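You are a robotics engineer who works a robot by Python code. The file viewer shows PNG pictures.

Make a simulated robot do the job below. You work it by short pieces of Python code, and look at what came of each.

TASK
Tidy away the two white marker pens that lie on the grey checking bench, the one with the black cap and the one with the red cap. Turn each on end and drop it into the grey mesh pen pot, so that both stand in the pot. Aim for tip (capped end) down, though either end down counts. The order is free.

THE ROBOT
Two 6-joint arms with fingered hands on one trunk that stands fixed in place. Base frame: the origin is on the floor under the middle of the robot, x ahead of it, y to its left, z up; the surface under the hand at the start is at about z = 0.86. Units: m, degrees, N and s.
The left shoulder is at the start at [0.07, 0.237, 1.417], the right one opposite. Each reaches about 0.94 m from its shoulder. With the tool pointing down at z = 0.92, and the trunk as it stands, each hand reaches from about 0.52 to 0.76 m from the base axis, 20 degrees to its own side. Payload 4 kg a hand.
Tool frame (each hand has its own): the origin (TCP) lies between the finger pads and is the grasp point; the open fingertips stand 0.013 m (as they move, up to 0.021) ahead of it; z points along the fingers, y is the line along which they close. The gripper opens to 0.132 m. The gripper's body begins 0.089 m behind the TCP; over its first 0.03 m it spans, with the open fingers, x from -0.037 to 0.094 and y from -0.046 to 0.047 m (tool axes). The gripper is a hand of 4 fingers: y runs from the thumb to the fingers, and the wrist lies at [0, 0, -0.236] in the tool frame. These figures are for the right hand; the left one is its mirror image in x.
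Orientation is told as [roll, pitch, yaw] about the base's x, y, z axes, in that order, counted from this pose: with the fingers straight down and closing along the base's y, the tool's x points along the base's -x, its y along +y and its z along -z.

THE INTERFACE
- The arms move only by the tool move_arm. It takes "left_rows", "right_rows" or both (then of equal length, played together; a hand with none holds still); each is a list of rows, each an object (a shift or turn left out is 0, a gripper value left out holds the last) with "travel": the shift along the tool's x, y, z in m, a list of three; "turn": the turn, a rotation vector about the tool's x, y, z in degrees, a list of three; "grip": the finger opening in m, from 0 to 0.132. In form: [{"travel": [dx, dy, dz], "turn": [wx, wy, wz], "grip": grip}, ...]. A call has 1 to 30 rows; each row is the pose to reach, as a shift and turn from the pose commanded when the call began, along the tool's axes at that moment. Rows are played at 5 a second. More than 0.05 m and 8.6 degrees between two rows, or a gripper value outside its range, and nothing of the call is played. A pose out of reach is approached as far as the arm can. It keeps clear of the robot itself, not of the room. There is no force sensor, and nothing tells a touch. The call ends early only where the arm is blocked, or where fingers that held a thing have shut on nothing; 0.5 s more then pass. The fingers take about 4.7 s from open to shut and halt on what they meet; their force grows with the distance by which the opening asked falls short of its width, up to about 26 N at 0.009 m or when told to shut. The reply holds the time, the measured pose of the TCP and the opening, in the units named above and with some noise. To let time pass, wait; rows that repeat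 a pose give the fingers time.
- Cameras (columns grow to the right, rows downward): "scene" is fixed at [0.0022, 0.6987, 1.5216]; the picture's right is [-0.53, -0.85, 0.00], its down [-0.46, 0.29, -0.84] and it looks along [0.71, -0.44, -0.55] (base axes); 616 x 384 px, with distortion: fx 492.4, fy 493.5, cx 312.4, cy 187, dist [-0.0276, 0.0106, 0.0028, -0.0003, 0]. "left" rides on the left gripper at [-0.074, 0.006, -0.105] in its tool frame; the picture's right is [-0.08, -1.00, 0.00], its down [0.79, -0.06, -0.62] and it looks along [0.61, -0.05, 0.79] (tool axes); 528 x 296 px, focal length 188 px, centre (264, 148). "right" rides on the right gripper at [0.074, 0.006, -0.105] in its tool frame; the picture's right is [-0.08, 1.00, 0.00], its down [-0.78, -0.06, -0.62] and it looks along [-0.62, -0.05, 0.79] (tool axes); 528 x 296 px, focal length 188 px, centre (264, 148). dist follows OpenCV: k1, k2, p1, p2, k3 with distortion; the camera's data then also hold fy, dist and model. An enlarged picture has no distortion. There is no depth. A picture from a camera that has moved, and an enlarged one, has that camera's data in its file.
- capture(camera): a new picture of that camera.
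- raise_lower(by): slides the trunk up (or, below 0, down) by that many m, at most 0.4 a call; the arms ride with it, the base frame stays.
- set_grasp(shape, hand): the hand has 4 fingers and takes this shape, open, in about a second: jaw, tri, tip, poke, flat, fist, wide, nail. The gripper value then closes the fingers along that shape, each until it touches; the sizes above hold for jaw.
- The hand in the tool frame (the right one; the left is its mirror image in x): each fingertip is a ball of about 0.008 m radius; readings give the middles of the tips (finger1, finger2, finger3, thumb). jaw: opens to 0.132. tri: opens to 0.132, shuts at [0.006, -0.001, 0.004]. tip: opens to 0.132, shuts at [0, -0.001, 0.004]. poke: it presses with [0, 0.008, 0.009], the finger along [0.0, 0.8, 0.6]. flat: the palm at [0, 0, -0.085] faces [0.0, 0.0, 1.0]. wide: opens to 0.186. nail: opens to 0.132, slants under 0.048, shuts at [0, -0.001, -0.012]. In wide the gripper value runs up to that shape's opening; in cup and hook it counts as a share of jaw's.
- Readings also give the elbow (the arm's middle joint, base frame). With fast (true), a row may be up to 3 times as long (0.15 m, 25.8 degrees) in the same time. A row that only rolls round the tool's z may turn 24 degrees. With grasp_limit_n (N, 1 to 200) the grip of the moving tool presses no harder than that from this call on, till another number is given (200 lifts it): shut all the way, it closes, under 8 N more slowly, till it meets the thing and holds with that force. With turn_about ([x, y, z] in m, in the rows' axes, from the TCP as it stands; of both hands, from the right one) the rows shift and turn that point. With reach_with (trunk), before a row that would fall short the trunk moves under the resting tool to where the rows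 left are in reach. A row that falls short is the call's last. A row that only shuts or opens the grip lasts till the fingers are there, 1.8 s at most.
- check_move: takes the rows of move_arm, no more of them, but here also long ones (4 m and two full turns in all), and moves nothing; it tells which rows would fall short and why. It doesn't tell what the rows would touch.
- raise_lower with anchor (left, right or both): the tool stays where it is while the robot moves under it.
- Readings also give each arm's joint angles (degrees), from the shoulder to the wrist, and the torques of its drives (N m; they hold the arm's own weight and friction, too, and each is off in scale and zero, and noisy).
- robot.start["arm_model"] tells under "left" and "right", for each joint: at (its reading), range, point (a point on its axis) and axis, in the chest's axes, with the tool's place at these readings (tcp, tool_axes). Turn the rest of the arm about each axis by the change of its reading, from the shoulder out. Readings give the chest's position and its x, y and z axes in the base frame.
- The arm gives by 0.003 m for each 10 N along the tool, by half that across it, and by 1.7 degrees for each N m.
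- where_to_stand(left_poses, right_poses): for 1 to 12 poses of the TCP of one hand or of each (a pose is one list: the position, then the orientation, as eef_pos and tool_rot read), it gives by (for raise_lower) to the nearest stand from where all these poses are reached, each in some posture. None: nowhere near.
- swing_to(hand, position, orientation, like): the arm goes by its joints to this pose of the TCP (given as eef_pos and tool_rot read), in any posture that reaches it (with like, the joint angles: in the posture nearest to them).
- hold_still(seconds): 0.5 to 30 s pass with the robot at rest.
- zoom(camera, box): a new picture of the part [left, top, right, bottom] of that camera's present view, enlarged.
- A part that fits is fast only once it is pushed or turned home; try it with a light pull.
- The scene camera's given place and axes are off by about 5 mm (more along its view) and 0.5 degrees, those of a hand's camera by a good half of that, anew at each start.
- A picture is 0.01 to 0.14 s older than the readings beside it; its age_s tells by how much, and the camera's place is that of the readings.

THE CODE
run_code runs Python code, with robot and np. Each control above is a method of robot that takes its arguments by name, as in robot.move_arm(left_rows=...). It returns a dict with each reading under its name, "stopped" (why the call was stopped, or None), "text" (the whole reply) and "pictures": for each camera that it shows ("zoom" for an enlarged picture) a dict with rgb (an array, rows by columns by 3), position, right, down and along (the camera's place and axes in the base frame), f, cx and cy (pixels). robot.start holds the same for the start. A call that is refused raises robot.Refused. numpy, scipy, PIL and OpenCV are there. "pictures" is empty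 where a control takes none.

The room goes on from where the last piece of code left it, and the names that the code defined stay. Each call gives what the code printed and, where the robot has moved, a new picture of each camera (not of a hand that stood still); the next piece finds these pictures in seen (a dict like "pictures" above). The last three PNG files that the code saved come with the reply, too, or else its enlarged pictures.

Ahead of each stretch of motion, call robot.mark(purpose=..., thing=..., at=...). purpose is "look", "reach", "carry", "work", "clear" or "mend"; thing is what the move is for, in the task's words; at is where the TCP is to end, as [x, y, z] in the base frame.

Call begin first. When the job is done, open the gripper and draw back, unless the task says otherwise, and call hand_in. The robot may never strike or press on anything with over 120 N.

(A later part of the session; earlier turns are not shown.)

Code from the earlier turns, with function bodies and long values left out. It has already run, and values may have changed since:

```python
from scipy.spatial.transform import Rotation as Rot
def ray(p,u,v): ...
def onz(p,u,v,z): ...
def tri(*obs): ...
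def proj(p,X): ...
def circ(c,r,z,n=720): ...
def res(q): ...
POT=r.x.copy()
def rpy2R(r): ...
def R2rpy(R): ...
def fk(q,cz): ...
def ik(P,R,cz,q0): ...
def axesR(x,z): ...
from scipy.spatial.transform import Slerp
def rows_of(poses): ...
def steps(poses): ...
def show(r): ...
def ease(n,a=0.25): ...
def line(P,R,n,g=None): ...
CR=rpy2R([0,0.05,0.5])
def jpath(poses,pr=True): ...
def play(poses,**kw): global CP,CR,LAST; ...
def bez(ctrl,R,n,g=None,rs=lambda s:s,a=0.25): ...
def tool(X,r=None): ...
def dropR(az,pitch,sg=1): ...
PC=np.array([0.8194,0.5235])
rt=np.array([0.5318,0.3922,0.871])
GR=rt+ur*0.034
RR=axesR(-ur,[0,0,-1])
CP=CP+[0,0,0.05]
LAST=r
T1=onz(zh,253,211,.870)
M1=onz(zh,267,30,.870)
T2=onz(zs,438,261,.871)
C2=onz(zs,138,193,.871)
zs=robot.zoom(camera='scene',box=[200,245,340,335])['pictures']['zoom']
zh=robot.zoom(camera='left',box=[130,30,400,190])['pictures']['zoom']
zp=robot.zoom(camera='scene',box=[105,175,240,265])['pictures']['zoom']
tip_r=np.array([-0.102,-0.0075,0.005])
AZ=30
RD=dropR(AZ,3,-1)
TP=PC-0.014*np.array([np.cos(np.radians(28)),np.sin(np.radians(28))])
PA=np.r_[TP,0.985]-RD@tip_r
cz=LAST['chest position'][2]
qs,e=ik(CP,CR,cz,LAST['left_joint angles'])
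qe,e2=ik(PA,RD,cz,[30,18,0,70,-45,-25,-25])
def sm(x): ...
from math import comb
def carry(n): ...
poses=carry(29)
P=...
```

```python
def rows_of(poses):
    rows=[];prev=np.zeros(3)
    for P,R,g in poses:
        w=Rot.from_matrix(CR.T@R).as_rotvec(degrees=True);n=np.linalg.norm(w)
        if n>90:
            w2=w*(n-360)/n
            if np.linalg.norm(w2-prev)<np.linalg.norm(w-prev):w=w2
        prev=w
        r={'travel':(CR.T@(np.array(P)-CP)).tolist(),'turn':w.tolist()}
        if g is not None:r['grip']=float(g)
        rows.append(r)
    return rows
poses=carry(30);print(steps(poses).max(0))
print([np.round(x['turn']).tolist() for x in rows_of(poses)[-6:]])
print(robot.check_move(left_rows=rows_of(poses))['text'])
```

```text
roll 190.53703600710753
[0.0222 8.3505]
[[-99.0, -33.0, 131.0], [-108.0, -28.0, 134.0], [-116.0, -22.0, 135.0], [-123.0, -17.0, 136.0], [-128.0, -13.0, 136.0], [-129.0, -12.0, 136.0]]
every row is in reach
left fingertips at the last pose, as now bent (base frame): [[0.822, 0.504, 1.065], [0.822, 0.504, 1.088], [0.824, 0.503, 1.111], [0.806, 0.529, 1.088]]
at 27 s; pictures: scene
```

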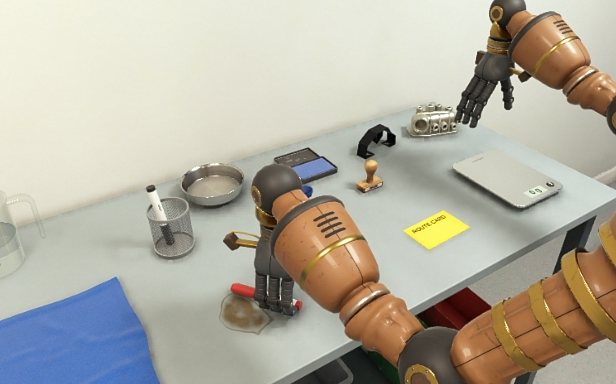

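```python
tip_r=np.array([-0.101,-0.0065,0.005])
RD=dropR(40,4,-1)@Rot.from_rotvec([0,0,-2.5],degrees=True).as_matrix()
TP=PC-0.012*np.array([np.cos(np.radians(25)),np.sin(np.radians(25))])
PA=np.r_[TP,0.983]-RD@tip_r
poses=carry(29);Q=jpath(poses,False);print(steps(poses).max(0),Q.min(0),Q.max(0))
tot=max(np.linalg.norm(x['turn']) for x in rows_of(poses));print(tot)
ck=robot.check_move(left_rows=rows_of(poses))['text'];print(ck)
print(ik(PA-[0,0,0.09],RD,cz,Q[-1]))
assert tot<179 and ck.startswith('every') and steps(poses)[:,1].max()<8.55 and Q[:,5].min()>-113
robot.mark(purpose='carry',thing='white marker pen with the red cap',at=[float(PA[0]),float(PA[1]),0.998])
r=play(poses)
zc2=robot.zoom(camera='scene',box=[50,110,290,265])['pictures']['zoom']
```

```text
roll 178.03703600710756
[0.0226 8.1957] [  22.1534   14.3926    0.       66.6332  -54.924  -109.9766  -23.3997] [ 34.6464  25.8717   0.     105.0315  24.2017 -37.5604 129.3374]
178.56441167635498
every row is in reach
left fingertips at the last pose, as now bent (base frame): [[0.824, 0.513, 1.063], [0.824, 0.513, 1.086], [0.825, 0.514, 1.109], [0.803, 0.535, 1.085]]
(array([ 34.8621,  12.5978,   0.    ,  51.4848, -76.8199, -32.1462,   1.6312]), np.float64(6.052499686578898e-08))
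t 33.6 stopped None
  left_eef_pos [0.8123, 0.5187, 1.0858]
  left_tool_rot [35.5, 85.7, -104.6]
  left_width 0.0118
  left_fingertips [[-0.0231, 0.0109, 0.0061], [0.0004, 0.0119, 0.005], [0.0235, 0.0121, 0.0052], [0.0002, -0.0178, 0.0032]]
  left_joint angles [34.7, 14.6, 0.0, 66.7, -55.3, -37.3, -22.5]
  left_joint torques [21.76, 4.12, 0.61, 6.78, -0.55, 0.89, -0.03]
  chest position [0.0007, 0.0006, 1.3276]
  right_eef_pos [0.7005, -0.2384, 1.0195]
  cmd [0.8115, 0.5182, 1.0843] [  32.    85.3 -108. ]
at 34 s; pictures: scene, left, 071_zoom.png
```

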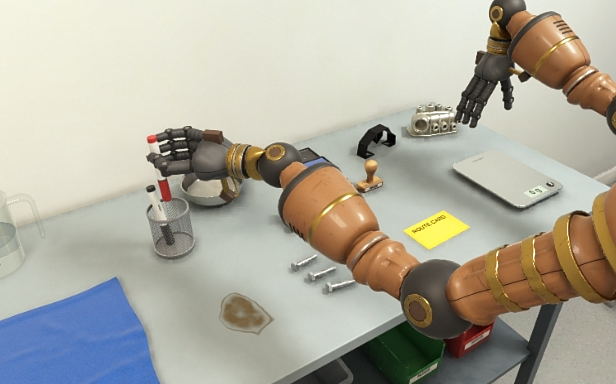

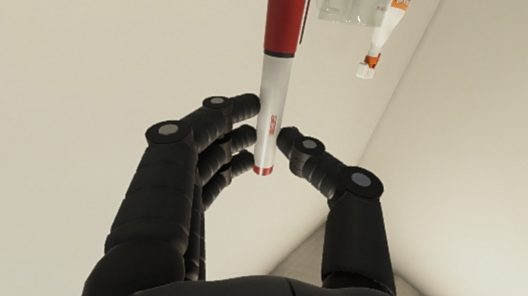

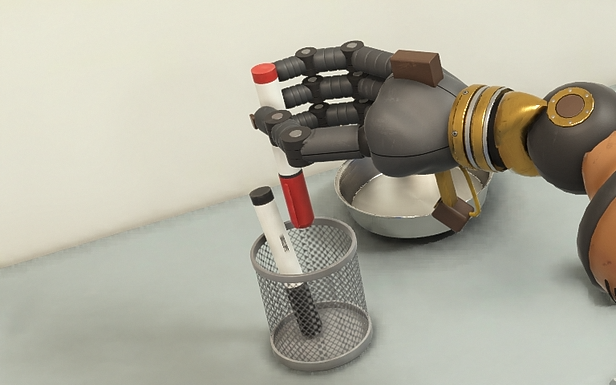

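```python
Rm=rpy2R(LAST['left_tool_rot']);tp=np.array(LAST['left_eef_pos'])+Rm@tip_r
print(tp,proj(zc2,tp),'seen ~ (304,222)')
assert np.linalg.norm(proj(zc2,tp)-[304,222])<8
PD=CP+[-0.001,0,0];PD[2]=0.997
poses=line(PD,RD,7)
r=play(poses)
zc2=robot.zoom(camera='scene',box=[100,155,290,275])['pictures']['zoom']
```

```text
[0.8101 0.5195 0.9845] [306.3783 221.4882] seen ~ (304,222)
t 35.3 stopped None
  left_eef_pos [0.8107, 0.5214, 0.9983]
  left_tool_rot [36.2, 85.5, -103.7]
  left_width 0.0121
  left_fingertips [[-0.0231, 0.0109, 0.0061], [0.0004, 0.0119, 0.005], [0.0235, 0.0121, 0.0052], [0.0002, -0.0178, 0.0032]]
  left_joint angles [34.5, 12.8, 0.0, 52.7, -76.0, -32.2, 0.9]
  left_joint torques [21.06, 3.73, 0.26, 7.2, -0.31, 0.35, -0.13]
  chest position [0.0009, 0.0006, 1.3276]
  right_eef_pos [0.7006, -0.2385, 1.0194]
  cmd [0.8105, 0.5182, 0.997] [  32.    85.3 -108. ]
at 35 s; pictures: scene, left, 074_zoom.png
```

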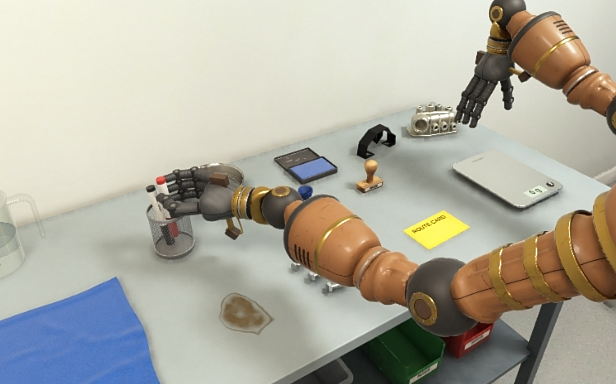

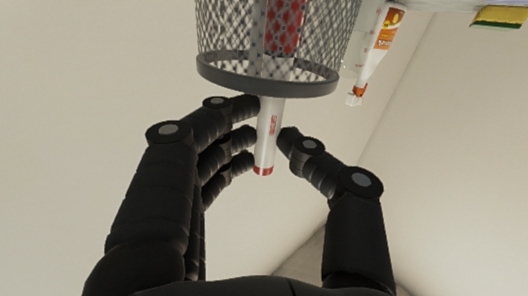

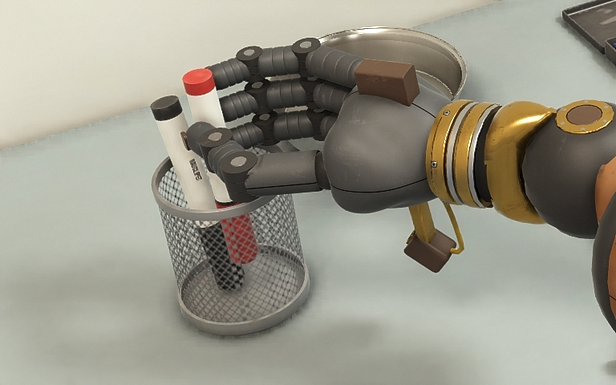

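```python
robot.mark(purpose='clear',thing='white marker pen with the red cap',at=PD.tolist())
r=play([(CP,CR,0.05)])
zc2=robot.zoom(camera='scene',box=[100,155,290,275])['pictures']['zoom']
```

```text
t 36.7 stopped None
  left_eef_pos [0.8106, 0.5213, 0.9987]
  left_tool_rot [35.9, 85.5, -104.0]
  left_width 0.0494
  left_fingertips [[-0.0237, 0.0333, 0.0054], [0.0003, 0.0326, 0.0056], [0.0223, 0.032, 0.0051], [0.0005, -0.0342, 0.0047]]
  left_joint angles [34.5, 12.8, 0.0, 52.8, -75.9, -32.2, 0.7]
  left_joint torques [21.11, 4.32, 0.51, 6.67, -0.42, 0.32, -0.07]
  chest position [0.0007, 0.0005, 1.3276]
  right_eef_pos [0.7005, -0.2384, 1.0195]
  cmd [0.8105, 0.5182, 0.997] [  32.    85.3 -108. ]
at 37 s; pictures: scene, left, 077_zoom.png
```

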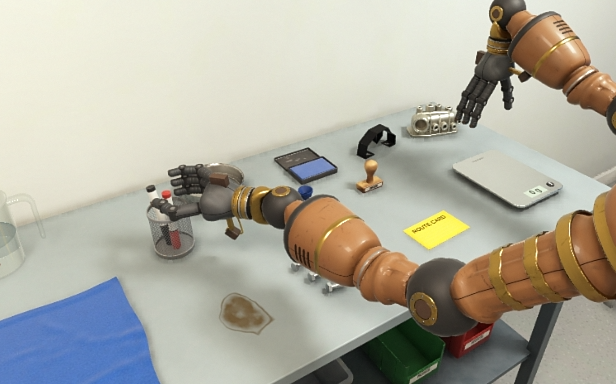

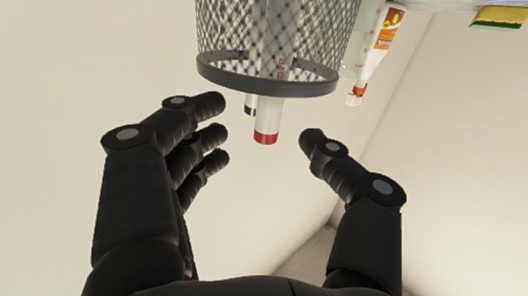

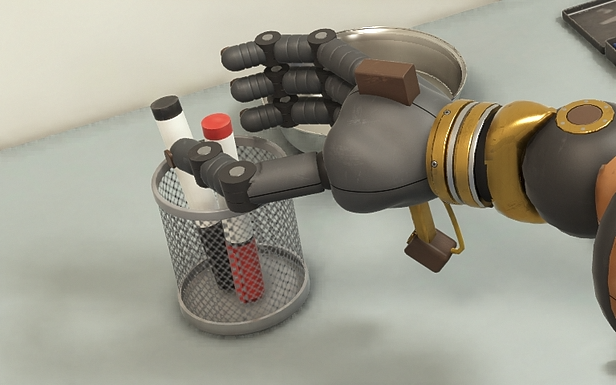

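```python
PE=CP+[-0.11,-0.08,0.10]
poses=bez([CP+[-0.015,-0.012,0.07],PE],CR,8,0.132)
Q=jpath(poses)
robot.mark(purpose='clear',thing='grey mesh pen pot',at=PE.tolist())
r=play(poses)
zp=robot.zoom(camera='scene',box=[105,175,240,265])['pictures']['zoom']
print(proj(zp,[POT[0],POT[1],.957]))
```

```text
[0.809 0.517 1.004] [ 33.9  12.8  54.7 -73.1 -32.8  -2.5] err 0.0000 step 0.007 0.0
[0.801 0.511 1.024] [ 31.8  12.9  61.6 -66.2 -34.8 -10.3] err 0.0000 step 0.022 0.0
[0.786 0.5   1.046] [ 28.7  12.8  70.5 -59.4 -38.1 -18.6] err 0.0000 step 0.029 0.0
[0.767 0.486 1.064] [ 25.5  12.4  78.7 -55.  -41.5 -24.6] err 0.0000 step 0.029 0.0
[0.746 0.471 1.078] [ 22.3  11.5  86.2 -52.4 -44.7 -29.1] err 0.0000 step 0.029 0.0
[0.723 0.455 1.089] [ 19.1  10.3  93.  -51.2 -47.5 -32.7] err 0.0000 step 0.029 0.0
[0.706 0.442 1.095] [ 16.8   9.1  97.7 -50.9 -49.2 -35. ] err 0.0000 step 0.022 0.0
[0.7   0.438 1.097] [ 16.    8.6  99.2 -50.9 -49.7 -35.7] err 0.0000 step 0.007 0.0
t 38.9 stopped None
  left_eef_pos [0.7016, 0.4406, 1.0979]
  left_tool_rot [35.6, 85.5, -104.4]
  left_width 0.1317
  left_fingertips [[-0.0228, 0.0735, 0.0067], [0.0, 0.0746, 0.0053], [0.0235, 0.0749, 0.0062], [-0.0003, -0.0759, 0.0037]]
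  left_joint angles [16.0, 8.9, 0.0, 99.3, -51.0, -49.5, -35.3]
  left_joint torques [15.95, 2.33, 0.51, 6.11, -0.56, 1.02, 0.01]
  chest position [0.0008, 0.0006, 1.3276]
  right_eef_pos [0.7006, -0.2384, 1.0195]
  cmd [0.7005, 0.4382, 1.097] [  32.    85.3 -108. ]
[287.0177 143.9315]
at 39 s; pictures: scene, left, 080_zoom.png
```

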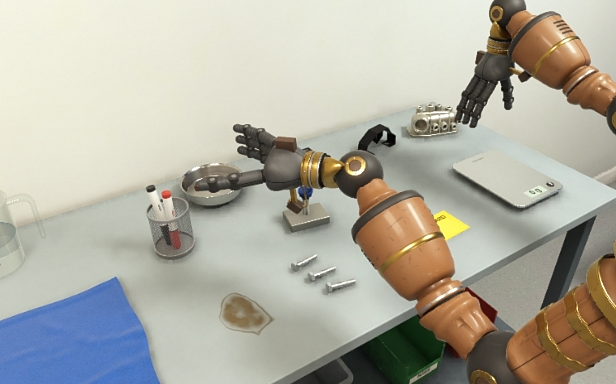

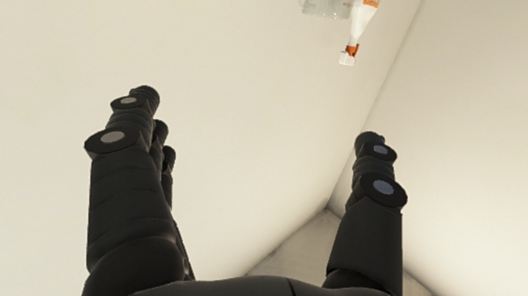

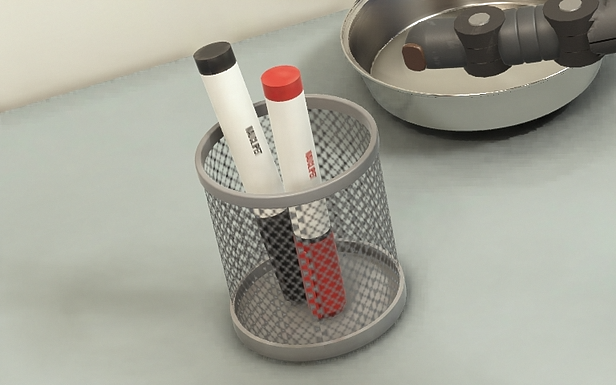

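Request:
hand_in()

```text
Handed in.
```

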